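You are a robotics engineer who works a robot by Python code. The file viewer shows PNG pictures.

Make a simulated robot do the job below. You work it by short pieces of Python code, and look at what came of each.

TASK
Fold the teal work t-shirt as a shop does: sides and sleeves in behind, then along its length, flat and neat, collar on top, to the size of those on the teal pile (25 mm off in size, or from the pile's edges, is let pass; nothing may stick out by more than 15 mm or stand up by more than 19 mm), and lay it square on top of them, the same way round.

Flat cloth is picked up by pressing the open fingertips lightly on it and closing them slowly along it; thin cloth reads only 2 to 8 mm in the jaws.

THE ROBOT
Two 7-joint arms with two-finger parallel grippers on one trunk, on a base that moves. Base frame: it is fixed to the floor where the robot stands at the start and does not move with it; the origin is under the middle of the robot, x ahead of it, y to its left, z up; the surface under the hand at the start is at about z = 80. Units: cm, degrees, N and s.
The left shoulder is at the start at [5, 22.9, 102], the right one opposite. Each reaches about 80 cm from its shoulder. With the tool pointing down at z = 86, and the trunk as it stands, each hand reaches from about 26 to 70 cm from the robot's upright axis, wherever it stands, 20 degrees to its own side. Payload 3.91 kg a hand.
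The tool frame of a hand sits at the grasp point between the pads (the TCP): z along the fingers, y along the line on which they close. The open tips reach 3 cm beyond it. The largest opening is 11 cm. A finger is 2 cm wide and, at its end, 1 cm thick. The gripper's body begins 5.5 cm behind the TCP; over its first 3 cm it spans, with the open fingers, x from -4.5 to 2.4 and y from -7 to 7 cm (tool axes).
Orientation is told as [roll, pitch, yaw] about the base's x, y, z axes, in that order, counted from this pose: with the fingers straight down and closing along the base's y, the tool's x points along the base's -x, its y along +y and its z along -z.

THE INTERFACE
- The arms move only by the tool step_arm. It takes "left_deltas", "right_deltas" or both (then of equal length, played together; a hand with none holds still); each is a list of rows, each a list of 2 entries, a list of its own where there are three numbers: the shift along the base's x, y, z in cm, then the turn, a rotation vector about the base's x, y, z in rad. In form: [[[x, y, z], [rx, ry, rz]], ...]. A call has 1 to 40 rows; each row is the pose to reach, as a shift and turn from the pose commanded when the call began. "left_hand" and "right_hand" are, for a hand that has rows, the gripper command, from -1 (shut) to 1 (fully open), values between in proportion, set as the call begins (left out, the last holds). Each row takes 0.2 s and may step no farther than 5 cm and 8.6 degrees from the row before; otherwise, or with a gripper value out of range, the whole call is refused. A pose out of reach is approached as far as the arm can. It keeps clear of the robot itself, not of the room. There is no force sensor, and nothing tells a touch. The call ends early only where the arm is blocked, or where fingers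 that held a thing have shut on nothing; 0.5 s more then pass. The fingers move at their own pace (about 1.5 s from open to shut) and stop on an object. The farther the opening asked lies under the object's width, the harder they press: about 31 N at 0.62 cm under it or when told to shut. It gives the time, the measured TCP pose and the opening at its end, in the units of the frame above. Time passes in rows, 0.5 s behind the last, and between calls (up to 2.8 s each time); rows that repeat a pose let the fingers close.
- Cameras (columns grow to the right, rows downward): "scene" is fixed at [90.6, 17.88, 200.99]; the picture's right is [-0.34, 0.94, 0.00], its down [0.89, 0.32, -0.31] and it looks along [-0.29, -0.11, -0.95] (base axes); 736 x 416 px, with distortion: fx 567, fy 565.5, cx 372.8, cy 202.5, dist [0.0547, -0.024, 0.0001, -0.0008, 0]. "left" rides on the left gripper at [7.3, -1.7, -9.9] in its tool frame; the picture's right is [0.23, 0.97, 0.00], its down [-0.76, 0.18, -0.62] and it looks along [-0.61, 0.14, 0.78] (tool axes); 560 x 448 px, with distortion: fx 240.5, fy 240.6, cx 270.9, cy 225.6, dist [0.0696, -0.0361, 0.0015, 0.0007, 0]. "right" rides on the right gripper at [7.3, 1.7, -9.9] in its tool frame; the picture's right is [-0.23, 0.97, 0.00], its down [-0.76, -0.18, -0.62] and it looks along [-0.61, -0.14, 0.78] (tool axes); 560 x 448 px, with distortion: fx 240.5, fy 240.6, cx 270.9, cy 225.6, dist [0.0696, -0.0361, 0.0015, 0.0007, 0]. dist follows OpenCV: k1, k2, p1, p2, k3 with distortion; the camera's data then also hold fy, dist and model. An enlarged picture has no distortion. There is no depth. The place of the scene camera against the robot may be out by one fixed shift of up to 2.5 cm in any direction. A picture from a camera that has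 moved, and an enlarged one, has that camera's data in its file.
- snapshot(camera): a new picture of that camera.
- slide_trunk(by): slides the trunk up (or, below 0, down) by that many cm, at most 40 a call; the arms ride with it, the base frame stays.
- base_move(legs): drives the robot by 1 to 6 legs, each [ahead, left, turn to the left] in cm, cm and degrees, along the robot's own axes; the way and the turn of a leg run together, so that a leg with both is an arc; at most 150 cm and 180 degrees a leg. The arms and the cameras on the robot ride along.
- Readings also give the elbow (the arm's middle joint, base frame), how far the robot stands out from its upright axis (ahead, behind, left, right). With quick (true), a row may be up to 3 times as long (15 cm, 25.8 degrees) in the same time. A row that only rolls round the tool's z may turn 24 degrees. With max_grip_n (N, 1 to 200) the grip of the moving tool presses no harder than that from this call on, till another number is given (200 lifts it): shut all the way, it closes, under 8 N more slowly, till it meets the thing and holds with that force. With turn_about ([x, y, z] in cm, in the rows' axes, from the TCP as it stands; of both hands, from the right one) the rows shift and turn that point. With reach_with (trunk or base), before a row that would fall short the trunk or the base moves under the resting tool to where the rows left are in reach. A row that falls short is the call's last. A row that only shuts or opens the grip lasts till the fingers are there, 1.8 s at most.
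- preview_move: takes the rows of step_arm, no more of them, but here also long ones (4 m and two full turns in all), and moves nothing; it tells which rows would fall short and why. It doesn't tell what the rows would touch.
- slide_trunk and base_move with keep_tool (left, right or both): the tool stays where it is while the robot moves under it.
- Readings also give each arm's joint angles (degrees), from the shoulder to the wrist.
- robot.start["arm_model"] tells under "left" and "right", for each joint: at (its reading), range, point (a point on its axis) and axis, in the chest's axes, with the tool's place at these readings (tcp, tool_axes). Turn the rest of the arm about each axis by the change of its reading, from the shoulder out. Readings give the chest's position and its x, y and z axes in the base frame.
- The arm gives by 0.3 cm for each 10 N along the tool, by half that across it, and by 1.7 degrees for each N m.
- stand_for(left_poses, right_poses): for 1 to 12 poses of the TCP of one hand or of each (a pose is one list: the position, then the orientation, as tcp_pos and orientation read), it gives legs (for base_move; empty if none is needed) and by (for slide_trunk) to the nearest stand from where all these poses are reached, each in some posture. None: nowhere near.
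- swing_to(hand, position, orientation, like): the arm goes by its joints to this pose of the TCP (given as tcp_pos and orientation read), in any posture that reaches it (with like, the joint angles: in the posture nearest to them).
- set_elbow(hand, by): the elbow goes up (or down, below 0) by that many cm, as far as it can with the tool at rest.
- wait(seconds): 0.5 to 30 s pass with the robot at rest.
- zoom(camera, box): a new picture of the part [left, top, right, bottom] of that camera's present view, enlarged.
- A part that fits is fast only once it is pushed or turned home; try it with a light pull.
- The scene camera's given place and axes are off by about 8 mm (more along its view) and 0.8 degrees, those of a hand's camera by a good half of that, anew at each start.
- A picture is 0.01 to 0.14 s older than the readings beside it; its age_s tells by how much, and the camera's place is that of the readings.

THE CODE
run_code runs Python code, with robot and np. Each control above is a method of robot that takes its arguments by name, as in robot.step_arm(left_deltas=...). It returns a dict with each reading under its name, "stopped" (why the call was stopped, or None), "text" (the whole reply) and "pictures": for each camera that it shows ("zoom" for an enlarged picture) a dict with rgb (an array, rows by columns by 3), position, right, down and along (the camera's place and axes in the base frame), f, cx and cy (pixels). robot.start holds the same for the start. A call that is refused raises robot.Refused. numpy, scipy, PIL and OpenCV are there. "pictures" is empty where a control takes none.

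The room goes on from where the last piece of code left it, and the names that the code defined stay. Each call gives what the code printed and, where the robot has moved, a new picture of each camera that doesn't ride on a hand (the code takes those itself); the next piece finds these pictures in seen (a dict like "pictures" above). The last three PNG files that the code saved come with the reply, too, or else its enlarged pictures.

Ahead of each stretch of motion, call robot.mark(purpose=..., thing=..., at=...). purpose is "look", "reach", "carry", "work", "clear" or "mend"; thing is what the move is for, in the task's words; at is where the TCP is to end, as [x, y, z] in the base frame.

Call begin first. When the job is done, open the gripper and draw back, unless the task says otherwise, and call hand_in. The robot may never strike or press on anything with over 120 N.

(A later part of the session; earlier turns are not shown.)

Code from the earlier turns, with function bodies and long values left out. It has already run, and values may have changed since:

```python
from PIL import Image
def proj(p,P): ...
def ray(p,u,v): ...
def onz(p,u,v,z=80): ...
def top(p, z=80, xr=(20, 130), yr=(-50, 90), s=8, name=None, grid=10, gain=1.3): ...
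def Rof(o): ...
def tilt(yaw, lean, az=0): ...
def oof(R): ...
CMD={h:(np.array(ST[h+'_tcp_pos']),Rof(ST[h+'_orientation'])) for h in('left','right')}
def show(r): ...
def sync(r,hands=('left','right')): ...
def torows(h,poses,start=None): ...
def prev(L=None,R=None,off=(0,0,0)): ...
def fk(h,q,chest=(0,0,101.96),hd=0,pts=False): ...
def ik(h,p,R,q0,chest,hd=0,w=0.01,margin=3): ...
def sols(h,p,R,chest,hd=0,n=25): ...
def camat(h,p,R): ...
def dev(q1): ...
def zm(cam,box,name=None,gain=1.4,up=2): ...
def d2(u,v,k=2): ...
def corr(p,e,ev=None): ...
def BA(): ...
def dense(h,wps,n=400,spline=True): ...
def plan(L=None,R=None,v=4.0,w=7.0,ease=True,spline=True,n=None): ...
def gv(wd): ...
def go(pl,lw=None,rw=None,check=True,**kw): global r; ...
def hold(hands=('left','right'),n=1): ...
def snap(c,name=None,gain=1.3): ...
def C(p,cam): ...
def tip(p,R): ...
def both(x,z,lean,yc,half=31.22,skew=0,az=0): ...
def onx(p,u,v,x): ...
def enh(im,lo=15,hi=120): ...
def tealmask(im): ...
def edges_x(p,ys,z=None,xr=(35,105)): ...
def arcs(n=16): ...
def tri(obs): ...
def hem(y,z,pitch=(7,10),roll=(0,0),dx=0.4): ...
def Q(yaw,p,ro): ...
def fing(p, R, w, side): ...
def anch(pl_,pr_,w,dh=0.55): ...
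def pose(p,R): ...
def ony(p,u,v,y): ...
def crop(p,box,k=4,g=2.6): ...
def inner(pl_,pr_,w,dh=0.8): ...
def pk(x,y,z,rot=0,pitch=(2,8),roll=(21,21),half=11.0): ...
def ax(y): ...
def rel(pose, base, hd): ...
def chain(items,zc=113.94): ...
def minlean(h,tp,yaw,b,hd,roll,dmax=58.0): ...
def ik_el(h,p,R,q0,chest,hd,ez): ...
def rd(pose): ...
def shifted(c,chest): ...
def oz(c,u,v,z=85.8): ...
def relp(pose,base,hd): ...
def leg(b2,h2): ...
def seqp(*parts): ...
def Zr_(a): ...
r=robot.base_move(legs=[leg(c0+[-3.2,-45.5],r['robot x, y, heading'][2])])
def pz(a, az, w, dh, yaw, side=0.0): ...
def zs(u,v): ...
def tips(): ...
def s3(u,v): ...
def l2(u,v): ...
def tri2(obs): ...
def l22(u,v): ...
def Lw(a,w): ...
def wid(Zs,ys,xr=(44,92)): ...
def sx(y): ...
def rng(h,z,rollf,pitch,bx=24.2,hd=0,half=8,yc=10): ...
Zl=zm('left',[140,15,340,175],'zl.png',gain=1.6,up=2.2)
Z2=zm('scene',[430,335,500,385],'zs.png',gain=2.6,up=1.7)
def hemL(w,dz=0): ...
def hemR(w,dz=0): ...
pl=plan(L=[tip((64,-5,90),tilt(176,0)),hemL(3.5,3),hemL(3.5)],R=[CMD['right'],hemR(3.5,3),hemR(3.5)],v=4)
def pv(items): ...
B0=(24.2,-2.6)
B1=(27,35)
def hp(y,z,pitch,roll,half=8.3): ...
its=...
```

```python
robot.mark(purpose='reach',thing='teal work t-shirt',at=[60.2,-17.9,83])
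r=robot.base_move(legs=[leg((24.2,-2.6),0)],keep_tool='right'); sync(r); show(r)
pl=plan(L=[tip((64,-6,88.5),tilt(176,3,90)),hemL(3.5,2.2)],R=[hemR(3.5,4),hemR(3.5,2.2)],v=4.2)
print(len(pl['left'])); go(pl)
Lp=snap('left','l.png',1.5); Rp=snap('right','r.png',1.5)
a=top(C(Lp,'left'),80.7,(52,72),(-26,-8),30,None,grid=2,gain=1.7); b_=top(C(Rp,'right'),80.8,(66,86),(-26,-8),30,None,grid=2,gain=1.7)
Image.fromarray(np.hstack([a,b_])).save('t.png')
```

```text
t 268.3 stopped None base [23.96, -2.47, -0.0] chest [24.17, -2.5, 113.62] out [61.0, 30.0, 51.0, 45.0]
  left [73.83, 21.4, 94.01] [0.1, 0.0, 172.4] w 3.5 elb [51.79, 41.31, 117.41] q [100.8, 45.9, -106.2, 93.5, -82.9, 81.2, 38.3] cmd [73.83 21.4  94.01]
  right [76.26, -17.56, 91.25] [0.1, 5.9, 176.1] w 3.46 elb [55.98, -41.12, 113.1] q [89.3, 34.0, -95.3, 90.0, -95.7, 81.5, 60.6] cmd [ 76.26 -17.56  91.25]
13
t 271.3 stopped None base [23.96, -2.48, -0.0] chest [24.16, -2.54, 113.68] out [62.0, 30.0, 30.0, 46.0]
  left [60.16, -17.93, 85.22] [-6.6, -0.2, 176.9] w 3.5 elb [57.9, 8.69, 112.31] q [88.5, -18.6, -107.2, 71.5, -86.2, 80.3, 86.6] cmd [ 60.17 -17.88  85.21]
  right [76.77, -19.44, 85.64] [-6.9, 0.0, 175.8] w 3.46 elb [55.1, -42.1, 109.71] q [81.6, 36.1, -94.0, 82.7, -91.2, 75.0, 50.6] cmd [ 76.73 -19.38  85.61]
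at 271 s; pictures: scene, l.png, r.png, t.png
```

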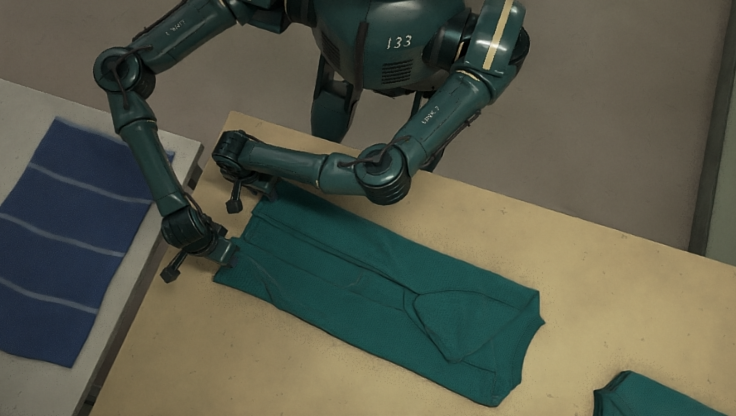

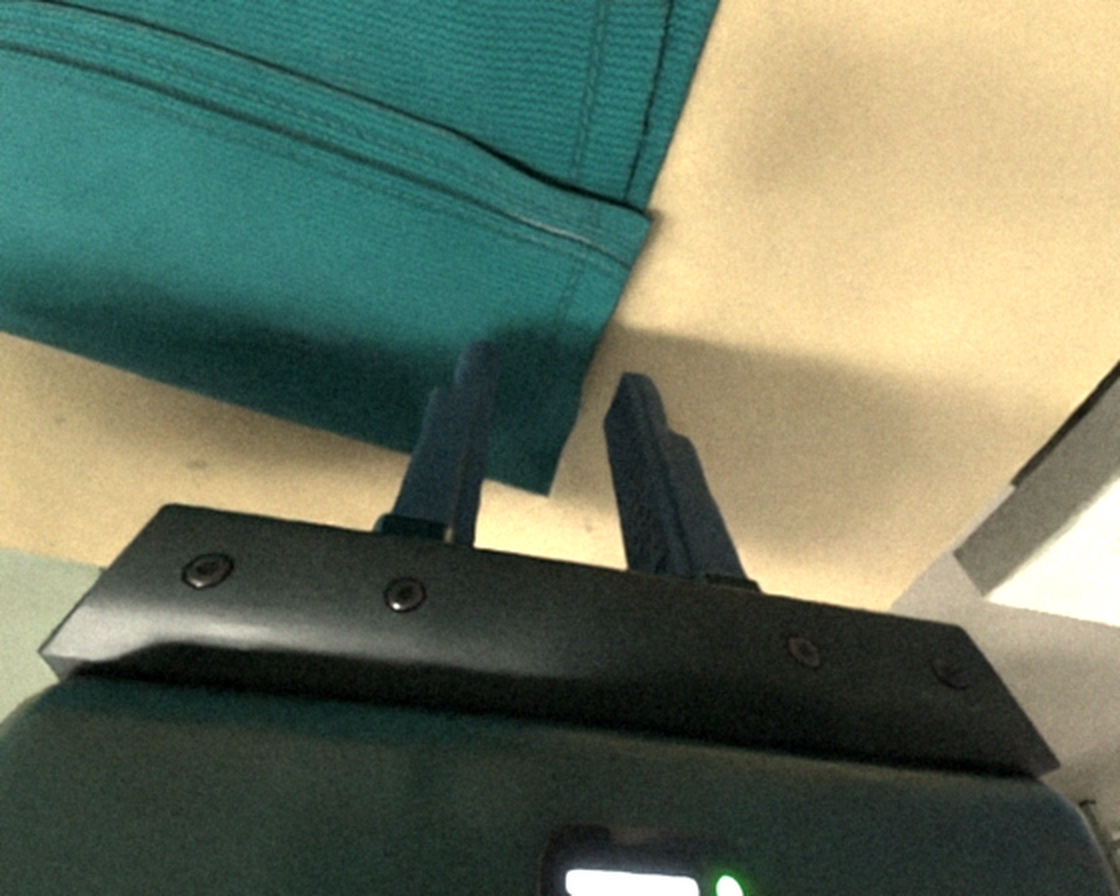

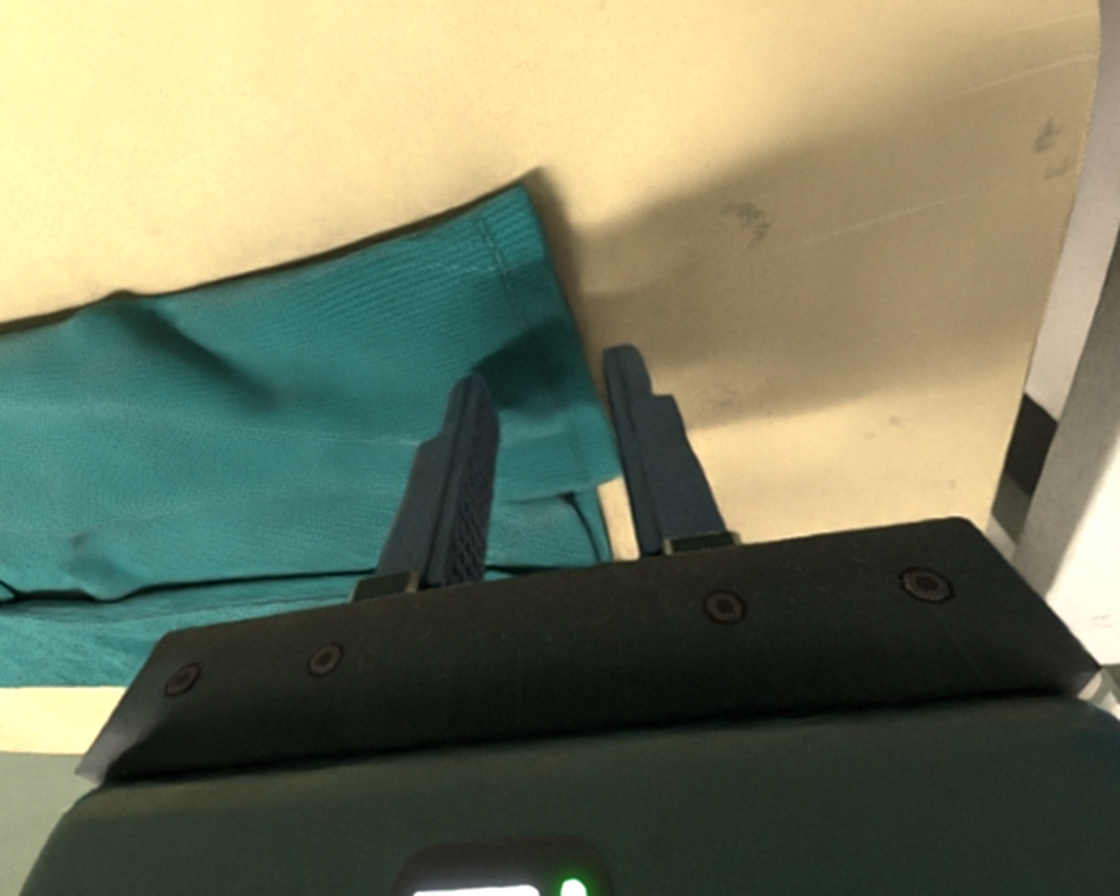

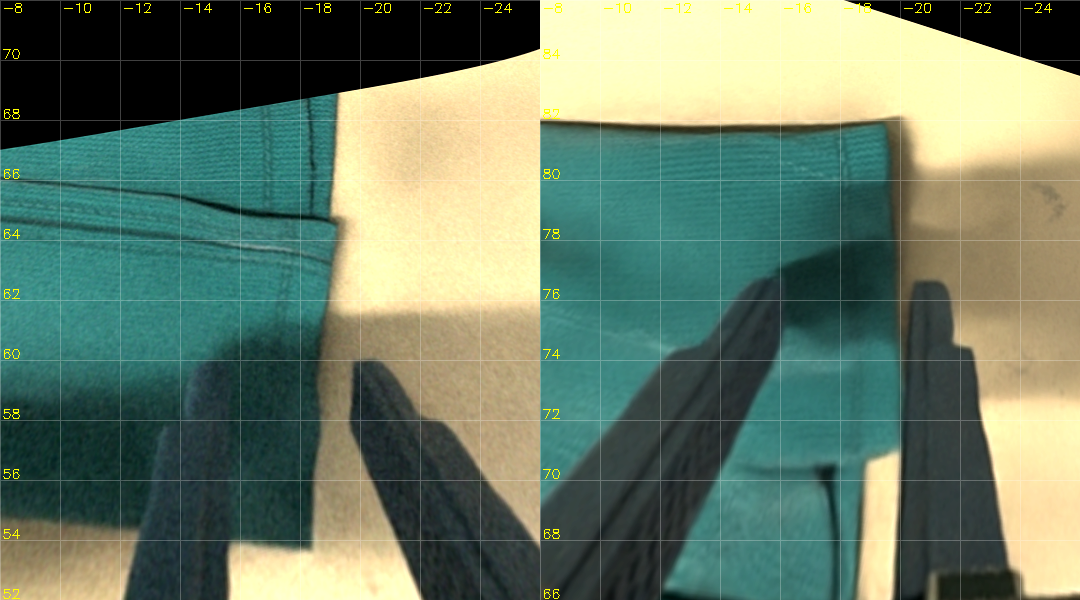

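```python
def hemL(w,dz=0): return pz((60.3,-15.7,80.28+dz),-93,w,-0.5*(w+0.8)/4.3,177)
go(plan(L=[hemL(3.5,0.6),hemL(3.5)],R=[hemR(3.5,0.6),hemR(3.5)],v=0.8))
Lp=snap('left','l.png',1.5); Rp=snap('right','r.png',1.5)
```

```text
t 272.5 stopped None base [23.96, -2.48, -0.0] chest [24.11, -2.5, 113.7] out [62.0, 30.0, 30.0, 46.0]
  left [60.22, -18.22, 83.24] [-6.4, -0.1, 177.0] w 3.5 elb [57.6, 8.21, 111.21] q [86.2, -19.6, -108.9, 69.2, -87.5, 78.6, 86.0] cmd [ 60.17 -18.18  83.01]
  right [76.76, -19.42, 83.55] [-6.9, 0.1, 175.8] w 3.46 elb [55.1, -41.8, 108.69] q [79.5, 35.5, -94.6, 81.3, -92.4, 72.8, 50.0] cmd [ 76.73 -19.38  83.41]
at 273 s; pictures: scene, l.png, r.png
```

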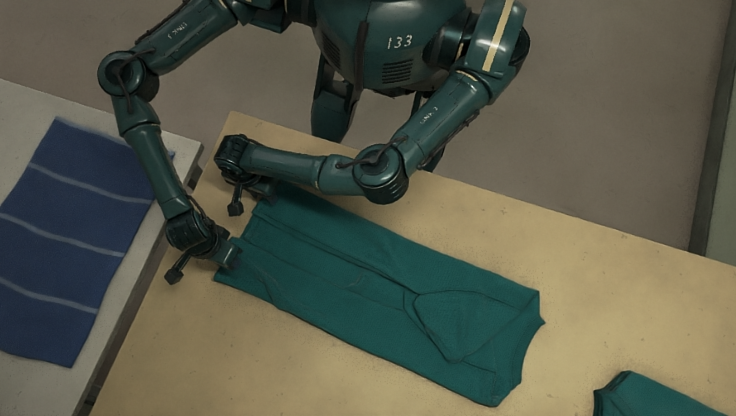

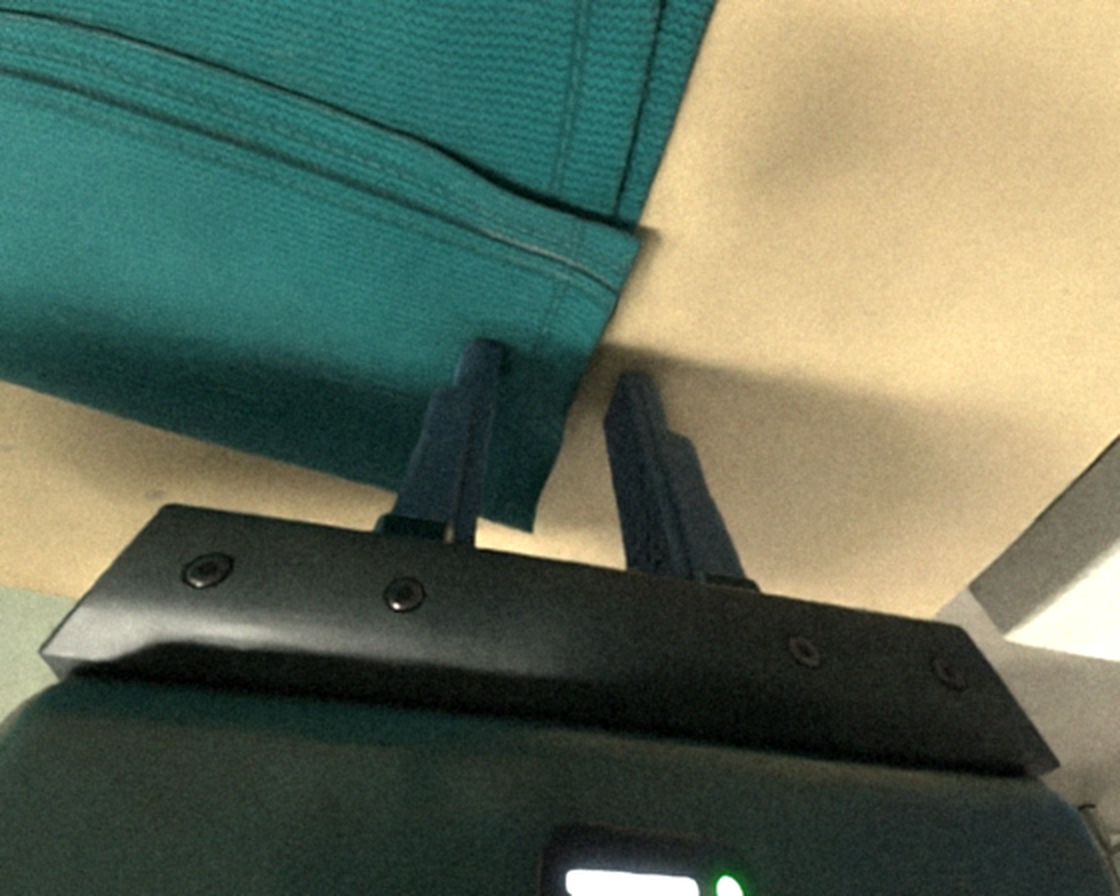

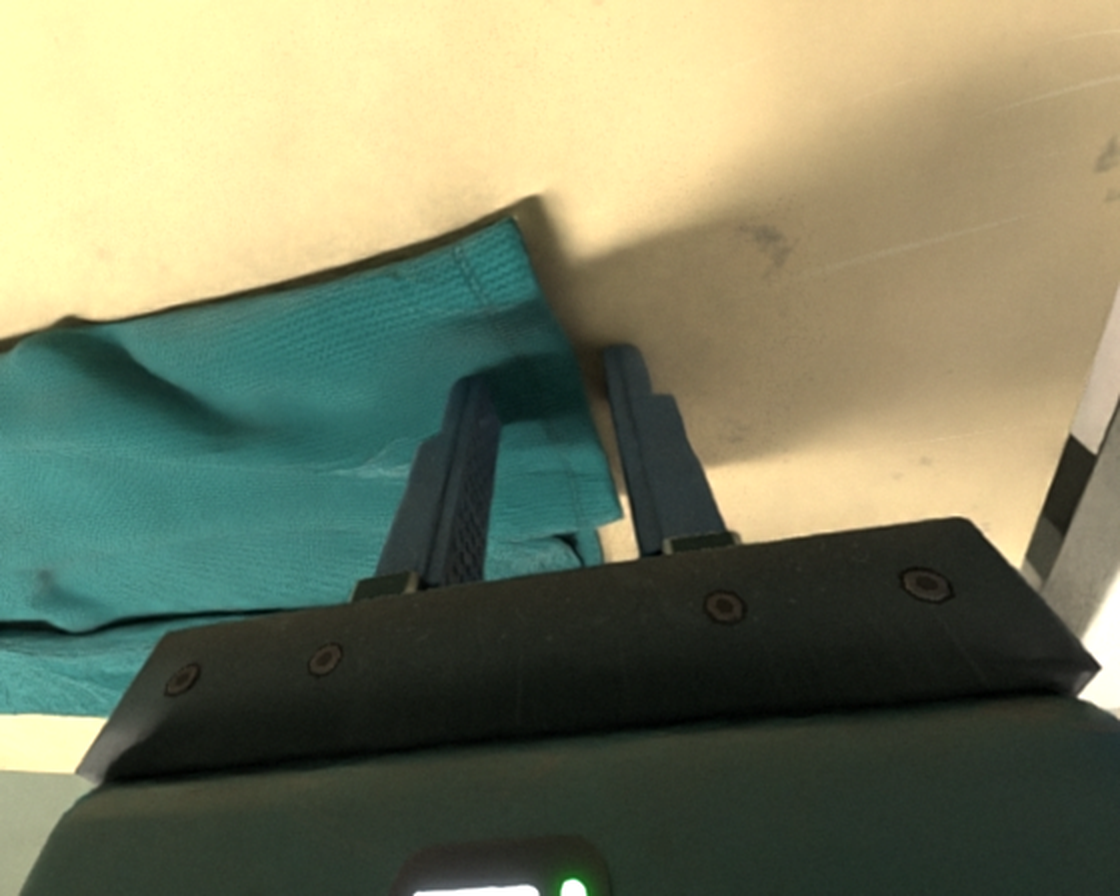

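```python
aL=(60.3,-15.7,80.36); aR=(76.9,-16.9,80.70)
go(plan(L=[pz(aL,-93,1.9,-0.48,177)],R=[pz(aR,-94,1.9,-0.48,176)],n=2,ease=False),lw=1.9,rw=1.9)
go(plan(L=[pz(aL,-93,0.5,-0.23,177)],R=[pz(aR,-94,0.5,-0.23,176)],n=2,ease=False),lw=0,rw=0)
print(tips())
robot.mark(purpose='work',thing='teal work t-shirt',at=[70,11,108])
tL=tips()['left']; tR=tips()['right']
go(plan(L=[tip(tL+[0.2,3.2,4.0],Zr_(-4)*Q(180,1,9))],R=[tip(tR+[0.3,3.2,4.0],Zr_(-4)*Q(-180,2,10))],v=1.8))
Lp=snap('left','l.png',1.5); Rp=snap('right','r.png',1.5)
```

```text
t 273.3 stopped None base [23.96, -2.48, -0.0] chest [24.13, -2.53, 113.68] out [62.0, 30.0, 30.0, 46.0]
  left [60.14, -17.79, 83.26] [-10.1, -0.1, 177.0] w 1.93 elb [57.31, 7.31, 111.2] q [86.4, -21.3, -109.8, 67.2, -86.5, 81.7, 85.6] cmd [ 60.2  -17.56  83.07]
  right [76.79, -18.88, 83.56] [-10.2, 0.3, 176.0] w 1.89 elb [54.81, -42.07, 108.4] q [78.5, 36.3, -93.3, 81.7, -91.2, 70.8, 48.7] cmd [ 76.77 -18.76  83.41]
t 274.3 stopped None base [23.96, -2.48, -0.0] chest [24.12, -2.5, 113.69] out [62.0, 30.0, 30.0, 46.0]
  left [60.26, -16.9, 83.47] [-10.4, -0.1, 177.1] w 0.56 elb [57.58, 8.12, 111.49] q [87.0, -19.8, -109.8, 69.3, -86.5, 81.8, 86.0] cmd [ 60.24 -16.87  83.2 ]
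  right [76.82, -18.12, 83.58] [-10.0, 0.1, 176.0] w 0.32 elb [55.11, -41.61, 108.3] q [78.6, 35.2, -93.3, 81.2, -91.3, 71.0, 49.5] cmd [ 76.82 -18.07  83.54]
{'left': array([ 60.27, -16.34,  80.24]), 'right': array([ 76.86, -17.54,  80.59])}
t 275.7 stopped None base [23.96, -2.48, -0.0] chest [24.2, -2.55, 113.85] out [62.0, 30.0, 30.0, 44.0]
  left [60.37, -13.67, 87.23] [-9.0, 0.9, 175.6] w 0.38 elb [59.11, 12.07, 114.9] q [93.1, -12.0, -107.6, 81.9, -85.5, 81.3, 88.5] cmd [ 60.39 -13.6   87.2 ]
  right [77.03, -14.91, 87.5] [-9.8, 1.9, 175.7] w 0.28 elb [56.21, -40.3, 110.08] q [82.2, 32.3, -92.2, 83.6, -91.9, 73.7, 55.2] cmd [ 77.02 -14.85  87.54]
at 276 s; pictures: scene, l.png, r.png
```

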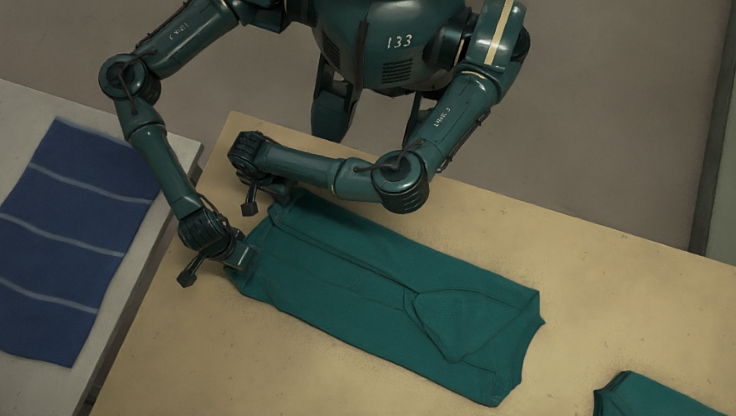

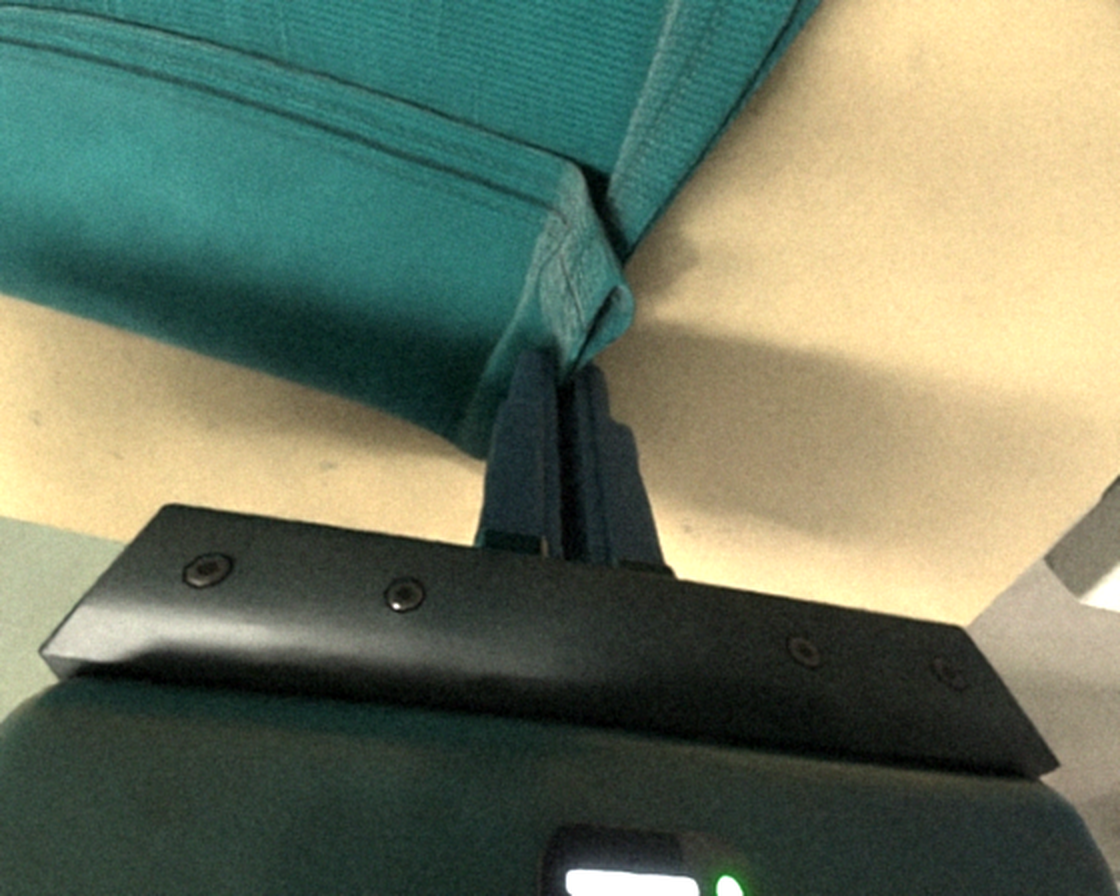

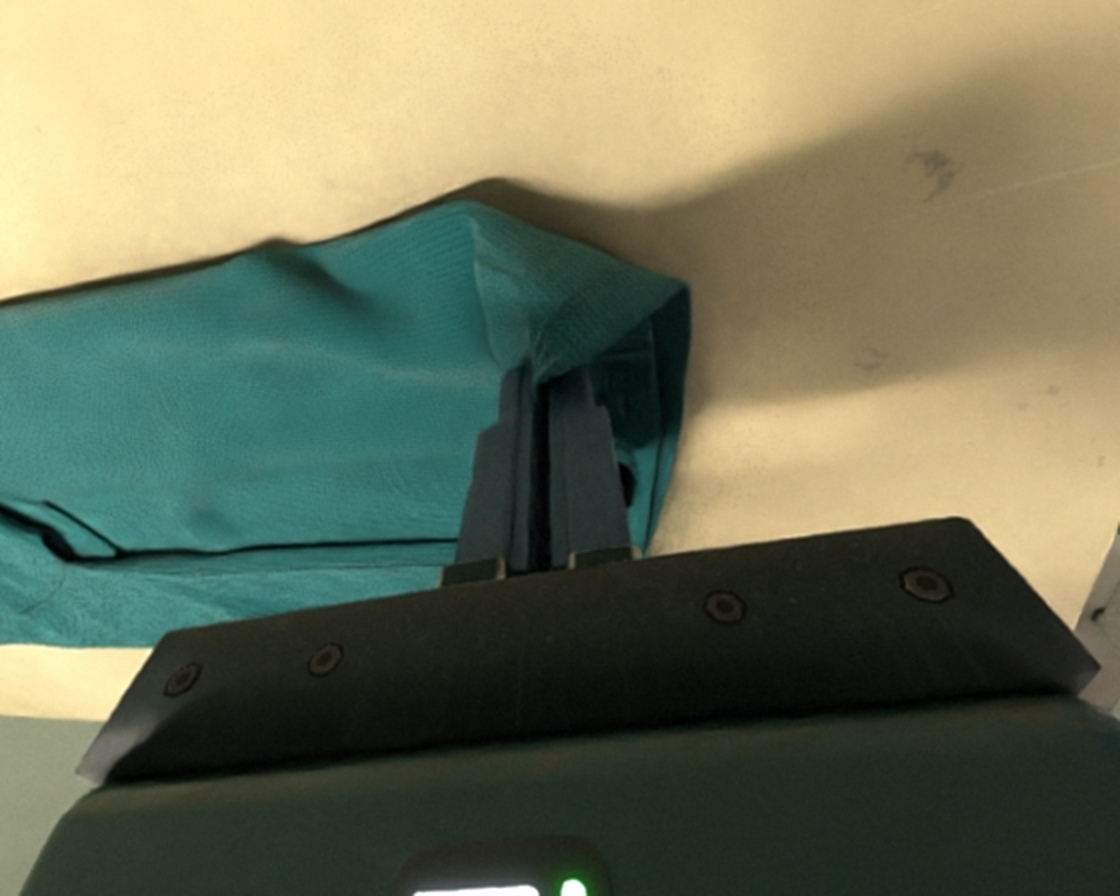

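```python
Zr=zm('right',[250,120,380,290],'zr.png',gain=2.4,up=2)
top(C(Rp,'right'),80.5,(62,86),(-26,-8),40,'t.png',grid=1,gain=2.2);
```

```text
at 276 s; pictures: zr.png, t.png
```

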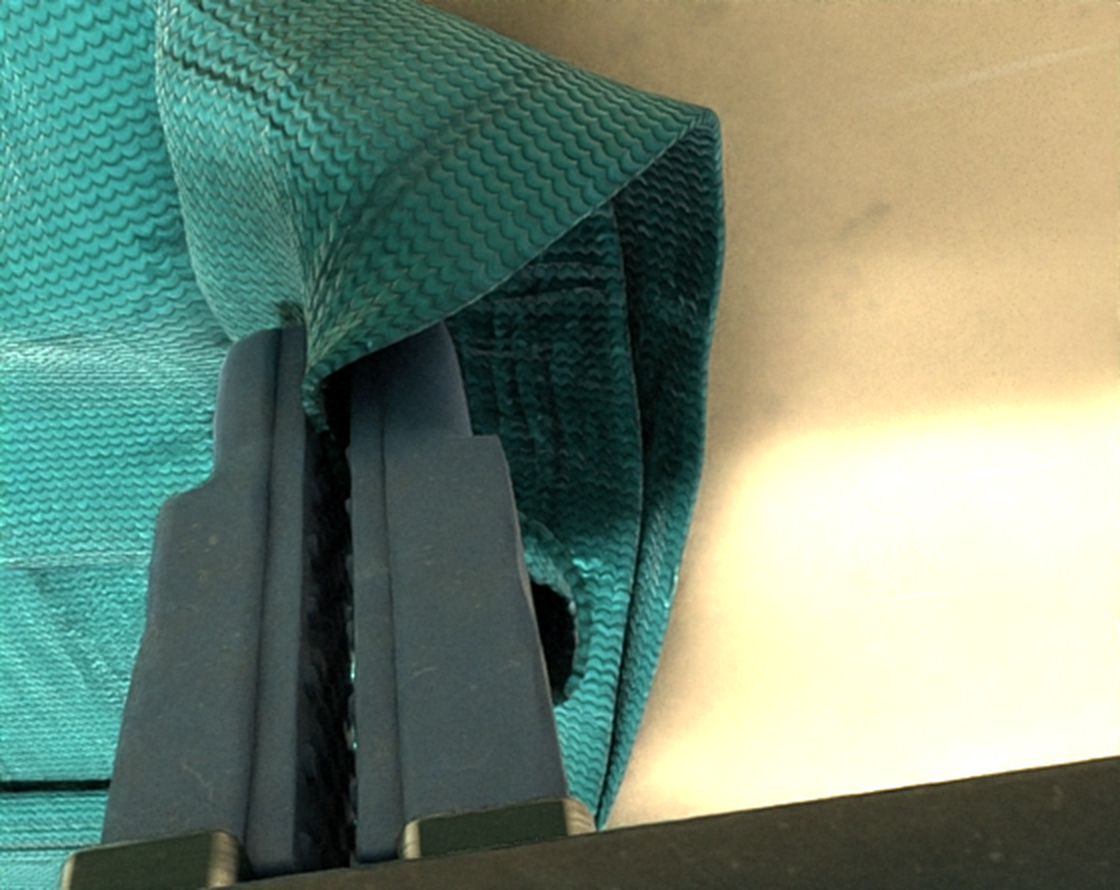

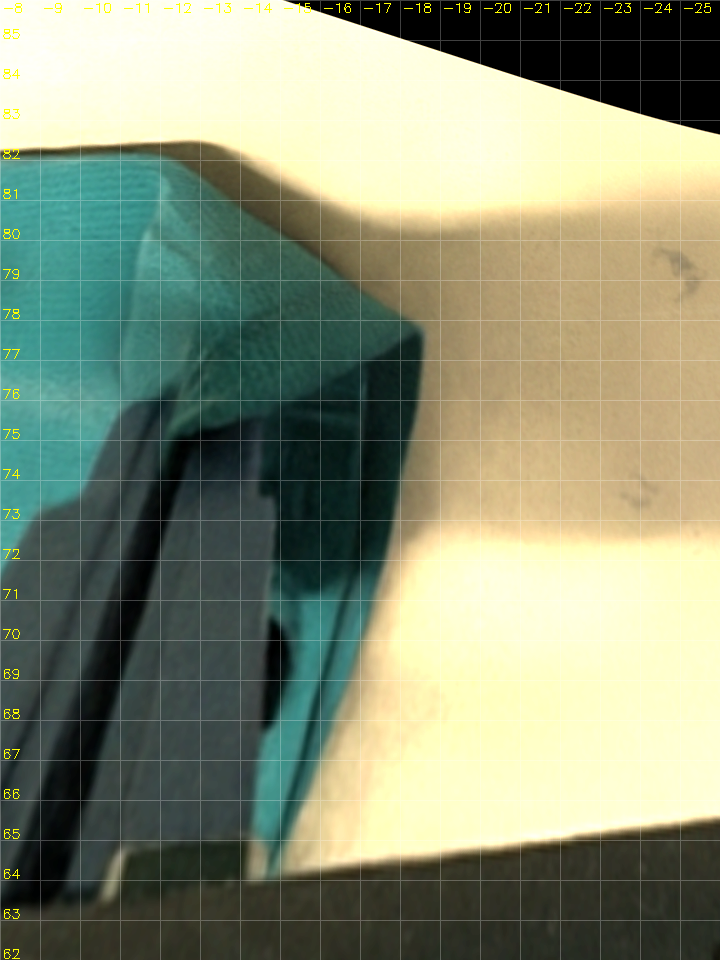

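```python
robot.mark(purpose='mend',thing='teal work t-shirt',at=[76.8,-18.6,83.5])
RRq=CMD['right'][1]; RLq=CMD['left'][1]
go(plan(L=[tip((60.3,-15.6,81.7),RLq)],R=[tip((77.3,-17.6,81.5),Zr_(-4)*Q(-180,0,11))],v=1.8))
go(plan(R=[pz((77.0,-15.6,81.9),-94,4.4,-1.05,176),pz((77.0,-15.6,81.05),-94,4.4,-1.05,176)],n=5,ease=False),rw=4.4)
Rp=snap('right','r.png',1.7)
top(C(Rp,'right'),80.5,(62,86),(-26,-8),40,'t.png',grid=1,gain=2.2);
```

```text
t 277.4 stopped None base [23.96, -2.48, -0.0] chest [24.19, -2.54, 113.86] out [63.0, 30.0, 30.0, 46.0]
  left [60.23, -16.1, 84.66] [-9.0, 0.9, 175.7] w 0.38 elb [58.2, 9.5, 112.89] q [89.4, -17.1, -109.5, 74.6, -86.6, 80.1, 87.1] cmd [ 60.22 -16.06  84.66]
  right [77.22, -18.18, 84.43] [-10.8, 0.1, 175.7] w 0.28 elb [55.09, -41.7, 108.6] q [78.7, 35.3, -92.3, 80.8, -90.7, 71.5, 48.9] cmd [ 77.26 -18.17  84.44]
t 278.7 stopped None base [23.96, -2.48, -0.0] chest [24.07, -2.54, 113.89] out [62.0, 30.0, 30.0, 46.0]
  left [60.18, -16.1, 84.71] [-9.0, 1.0, 175.7] w 0.38 elb [58.22, 9.4, 112.9] q [89.4, -17.1, -109.5, 74.6, -86.6, 80.1, 87.1] cmd [ 60.22 -16.06  84.66]
  right [76.79, -18.78, 83.86] [-11.5, 0.0, 176.2] w 4.44 elb [54.7, -42.29, 108.31] q [77.7, 36.5, -92.1, 81.2, -90.5, 70.7, 47.5] cmd [ 76.78 -18.74  83.46]
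at 279 s; pictures: scene, r.png, t.png
```

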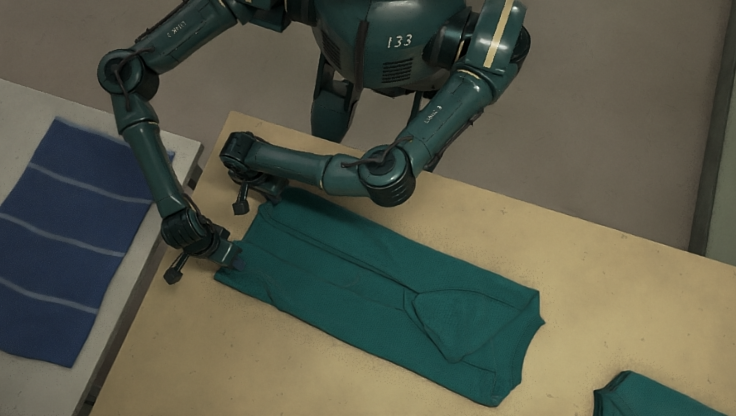

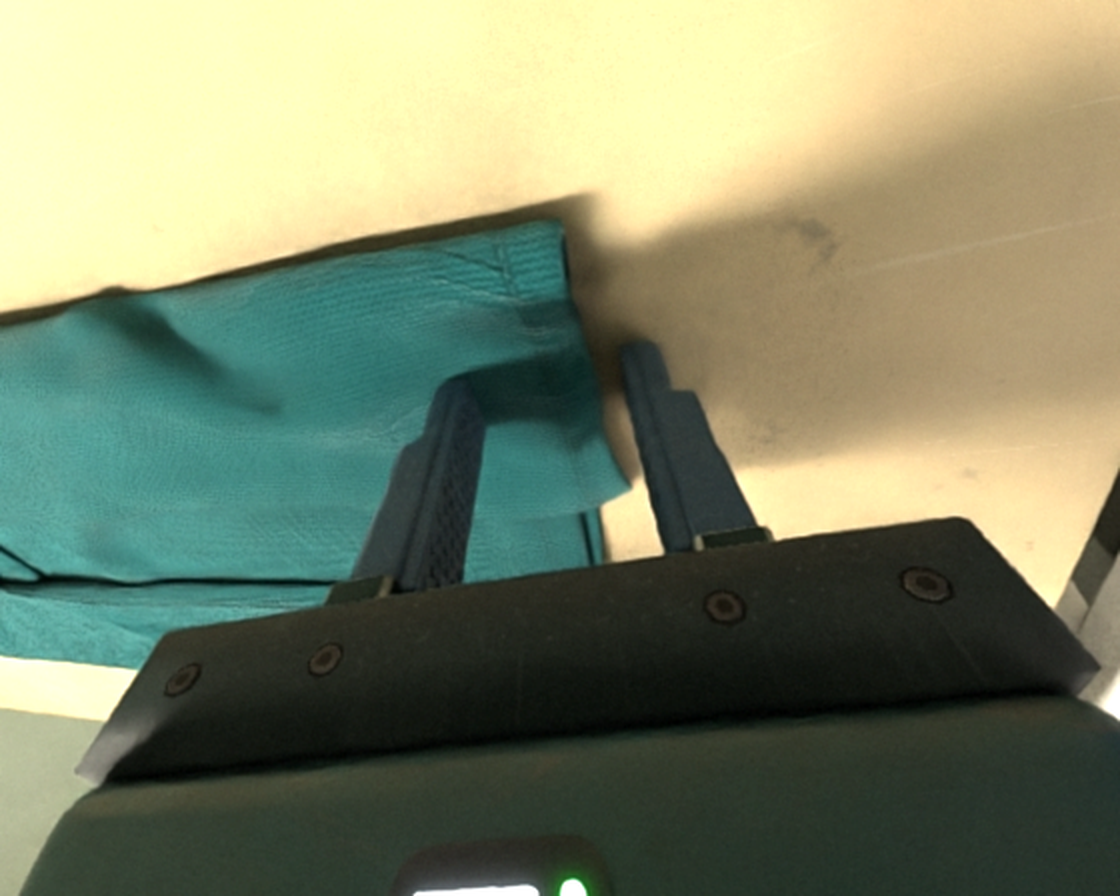

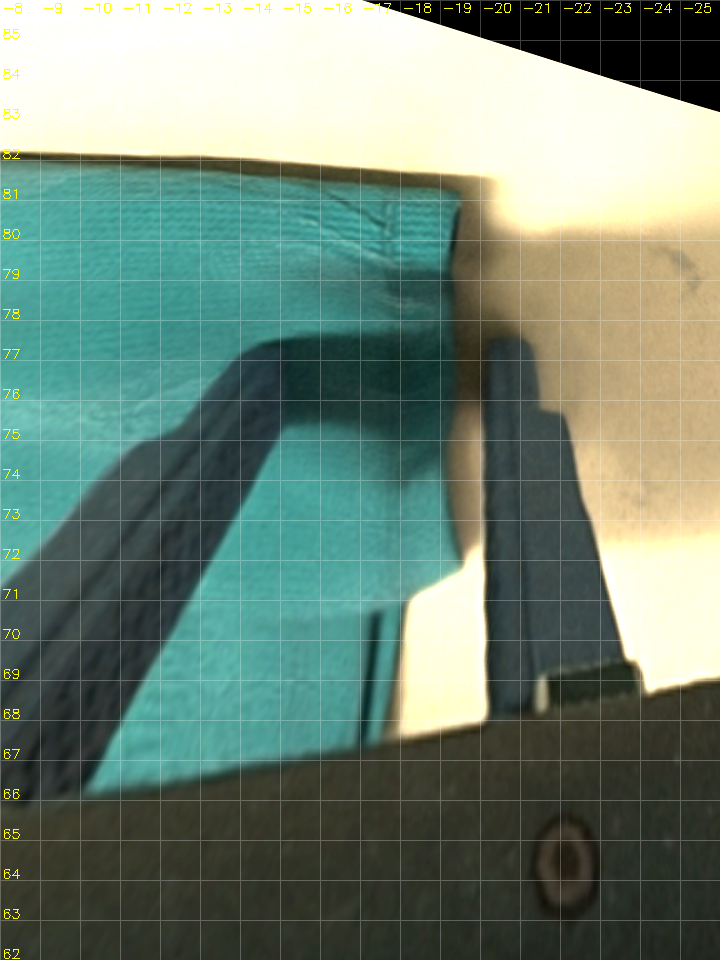

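```python
aR=(77.0,-15.6,80.62)
go(plan(R=[pz(aR,-94,4.4,-0.5,176)],n=1,ease=False))
go(plan(R=[pz(aR,-94,2.7,-0.48,176)],n=2,ease=False),rw=2.7)
Zr=zm('right',[190,110,380,290],'zr.png',gain=2.2,up=1.6)
go(plan(R=[pz(aR,-94,0.6,-0.2,176)],n=2,ease=False),rw=0)
robot.mark(purpose='work',thing='teal work t-shirt',at=[70,11,108])
tR=tips()['right']; print(tips())
go(plan(L=[tip((60.45,-12.9,84.4),Zr_(-4)*Q(180,1,9))],R=[tip((77.15,-13.2,84.3),Zr_(-4)*Q(-180,2,10))],v=1.8))
Rp=snap('right','r.png',1.7)
```

```text
t 279.1 stopped None base [23.97, -2.48, -0.0] chest [24.17, -2.5, 113.88] out [62.0, 30.0, 30.0, 45.0]
  left [60.24, -16.06, 84.65] [-9.0, 0.9, 175.7] w 0.38 elb [58.22, 9.4, 112.9] q [89.4, -17.2, -109.6, 74.6, -86.6, 80.1, 87.1] cmd [ 60.22 -16.06  84.66]
  right [76.81, -18.43, 83.55] [-5.7, 0.2, 176.1] w 4.41 elb [55.59, -40.89, 108.71] q [79.3, 33.6, -94.5, 80.7, -93.7, 73.8, 51.3] cmd [ 76.8  -18.47  83.36]
t 280.2 stopped None base [23.96, -2.48, -0.0] chest [24.13, -2.54, 113.89] out [62.0, 30.0, 30.0, 45.0]
  left [60.22, -16.09, 84.68] [-9.0, 0.9, 175.7] w 0.38 elb [58.19, 9.5, 112.91] q [89.4, -17.1, -109.5, 74.6, -86.6, 80.1, 87.1] cmd [ 60.22 -16.06  84.66]
  right [76.86, -17.71, 83.56] [-8.1, 0.2, 176.0] w 2.66 elb [55.51, -40.99, 108.4] q [78.6, 33.7, -93.5, 80.7, -92.8, 72.3, 50.8] cmd [ 76.85 -17.74  83.35]
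t 281.1 stopped None base [23.96, -2.48, -0.0] chest [24.12, -2.54, 113.88] out [63.0, 30.0, 30.0, 44.0]
  left [60.22, -16.11, 84.68] [-9.0, 0.9, 175.7] w 0.38 elb [58.21, 9.41, 112.92] q [89.4, -17.1, -109.5, 74.6, -86.6, 80.1, 87.1] cmd [ 60.22 -16.06  84.66]
  right [76.98, -16.79, 83.67] [-8.1, 0.0, 176.0] w 0.56 elb [55.9, -40.21, 108.38] q [78.7, 32.2, -93.4, 79.9, -92.8, 72.7, 51.5] cmd [ 76.92 -16.72  83.49]
{'left': array([ 60.3, -15.6,  81.7]), 'right': array([ 76.95, -16.29,  80.52])}
t 282.4 stopped None base [23.96, -2.48, -0.0] chest [24.17, -2.53, 113.88] out [62.0, 30.0, 30.0, 43.0]
  left [60.38, -13.41, 87.37] [-9.0, 0.9, 175.6] w 0.38 elb [59.23, 12.4, 115.01] q [93.3, -11.4, -107.5, 82.6, -85.5, 81.4, 88.6] cmd [ 60.37 -13.36  87.36]
  right [77.0, -13.7, 87.28] [-9.8, 1.9, 175.4] w 0.49 elb [56.6, -39.4, 109.69] q [81.6, 30.5, -91.6, 82.9, -92.8, 74.0, 56.6] cmd [ 77.01 -13.71  87.25]
at 282 s; pictures: scene, zr.png, r.png
```

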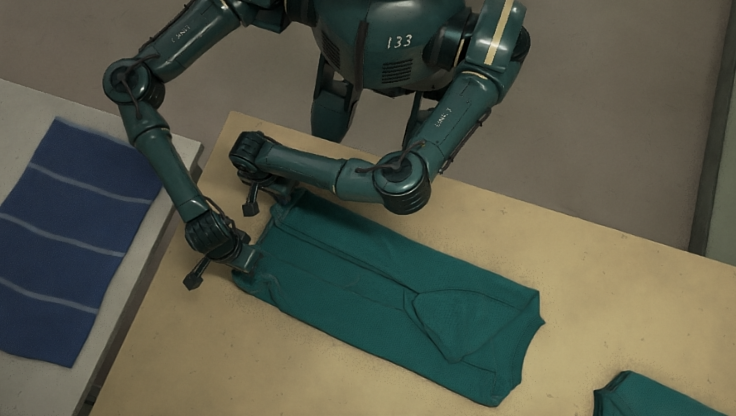

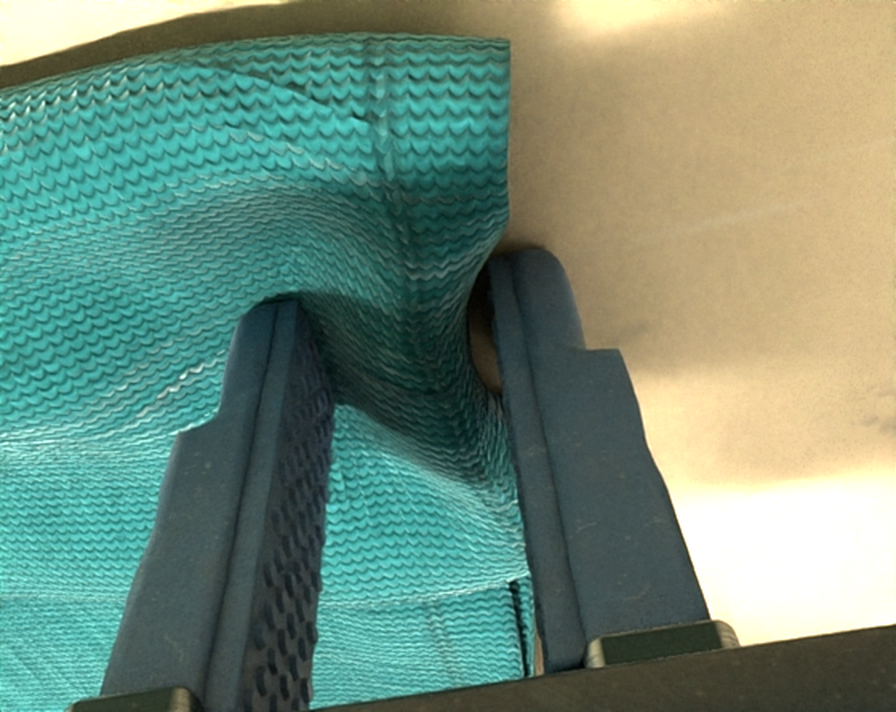

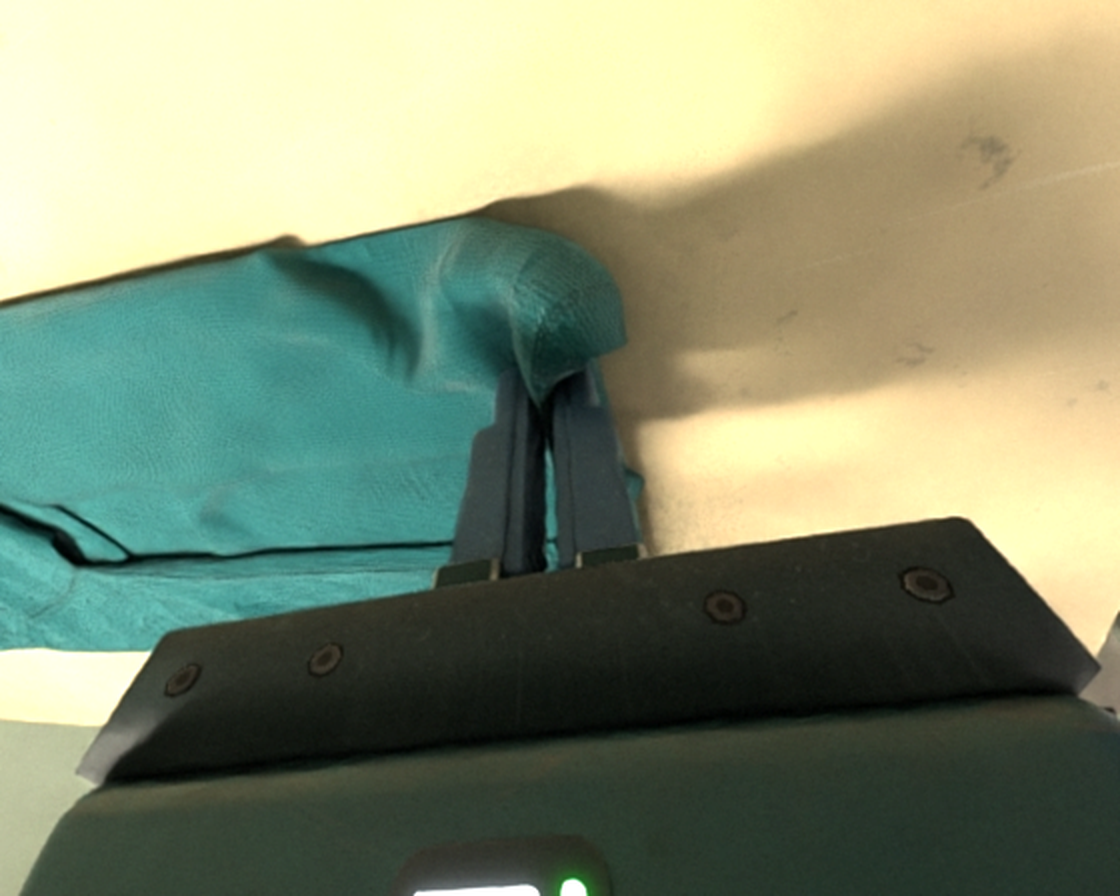

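```python
robot.mark(purpose='work',thing='teal work t-shirt',at=[70.6,11.6,108.5])
th=np.radians(4.2); es=np.array([np.sin(th),np.cos(th),0]); et=np.array([np.cos(th),-np.sin(th),0]); O=np.array([72.7,40,0.])
def st(s,t,z): return O+s*es+t*et+[0,0,z]
def HP(sl,zl,sr,zr,pitch,roll): return tip(st(sl,-8.3,zl),Zr_(-4.2)*Q(180,pitch[0],roll[0])),tip(st(sr,8.45,zr),Zr_(-4.2)*Q(-180,pitch[1],roll[1]))
W=[HP(-44,91.9,-44,90.9,(4,6),(3,8)),HP(-34,101.2,-34,100.2,(8,11),(-8,5)),HP(-28.6,105.6,-28.6,104.6,(10,13),(-14,4))]
pl=plan(L=[w[0] for w in W],R=[w[1] for w in W],v=3.0); print(len(pl['left'])); go(pl)
Zs=zm('scene',[190,150,560,416],'zs.png',gain=2.0,up=2)
Lp=snap('left','l.png',1.5); Rp=snap('right','r.png',1.5)
```

```text
14
t 285.7 stopped None base [23.96, -2.48, -0.0] chest [24.16, -2.53, 113.67] out [62.0, 30.0, 53.0, 30.0]
  left [61.83, 12.77, 108.52] [14.1, 9.8, 178.2] w 0.32 elb [46.97, 44.62, 121.41] q [113.4, 55.0, -89.7, 123.2, -71.6, 82.0, 66.9] cmd [ 61.86  12.84 108.47]
  right [78.3, 10.68, 107.44] [-4.2, 13.0, 174.8] w 0.49 elb [57.61, -15.0, 120.81] q [103.9, -15.9, -86.9, 43.2, -90.3, 89.9, 64.2] cmd [ 78.34  10.7  107.52]
at 286 s; pictures: scene, zs.png, l.png, r.png
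```

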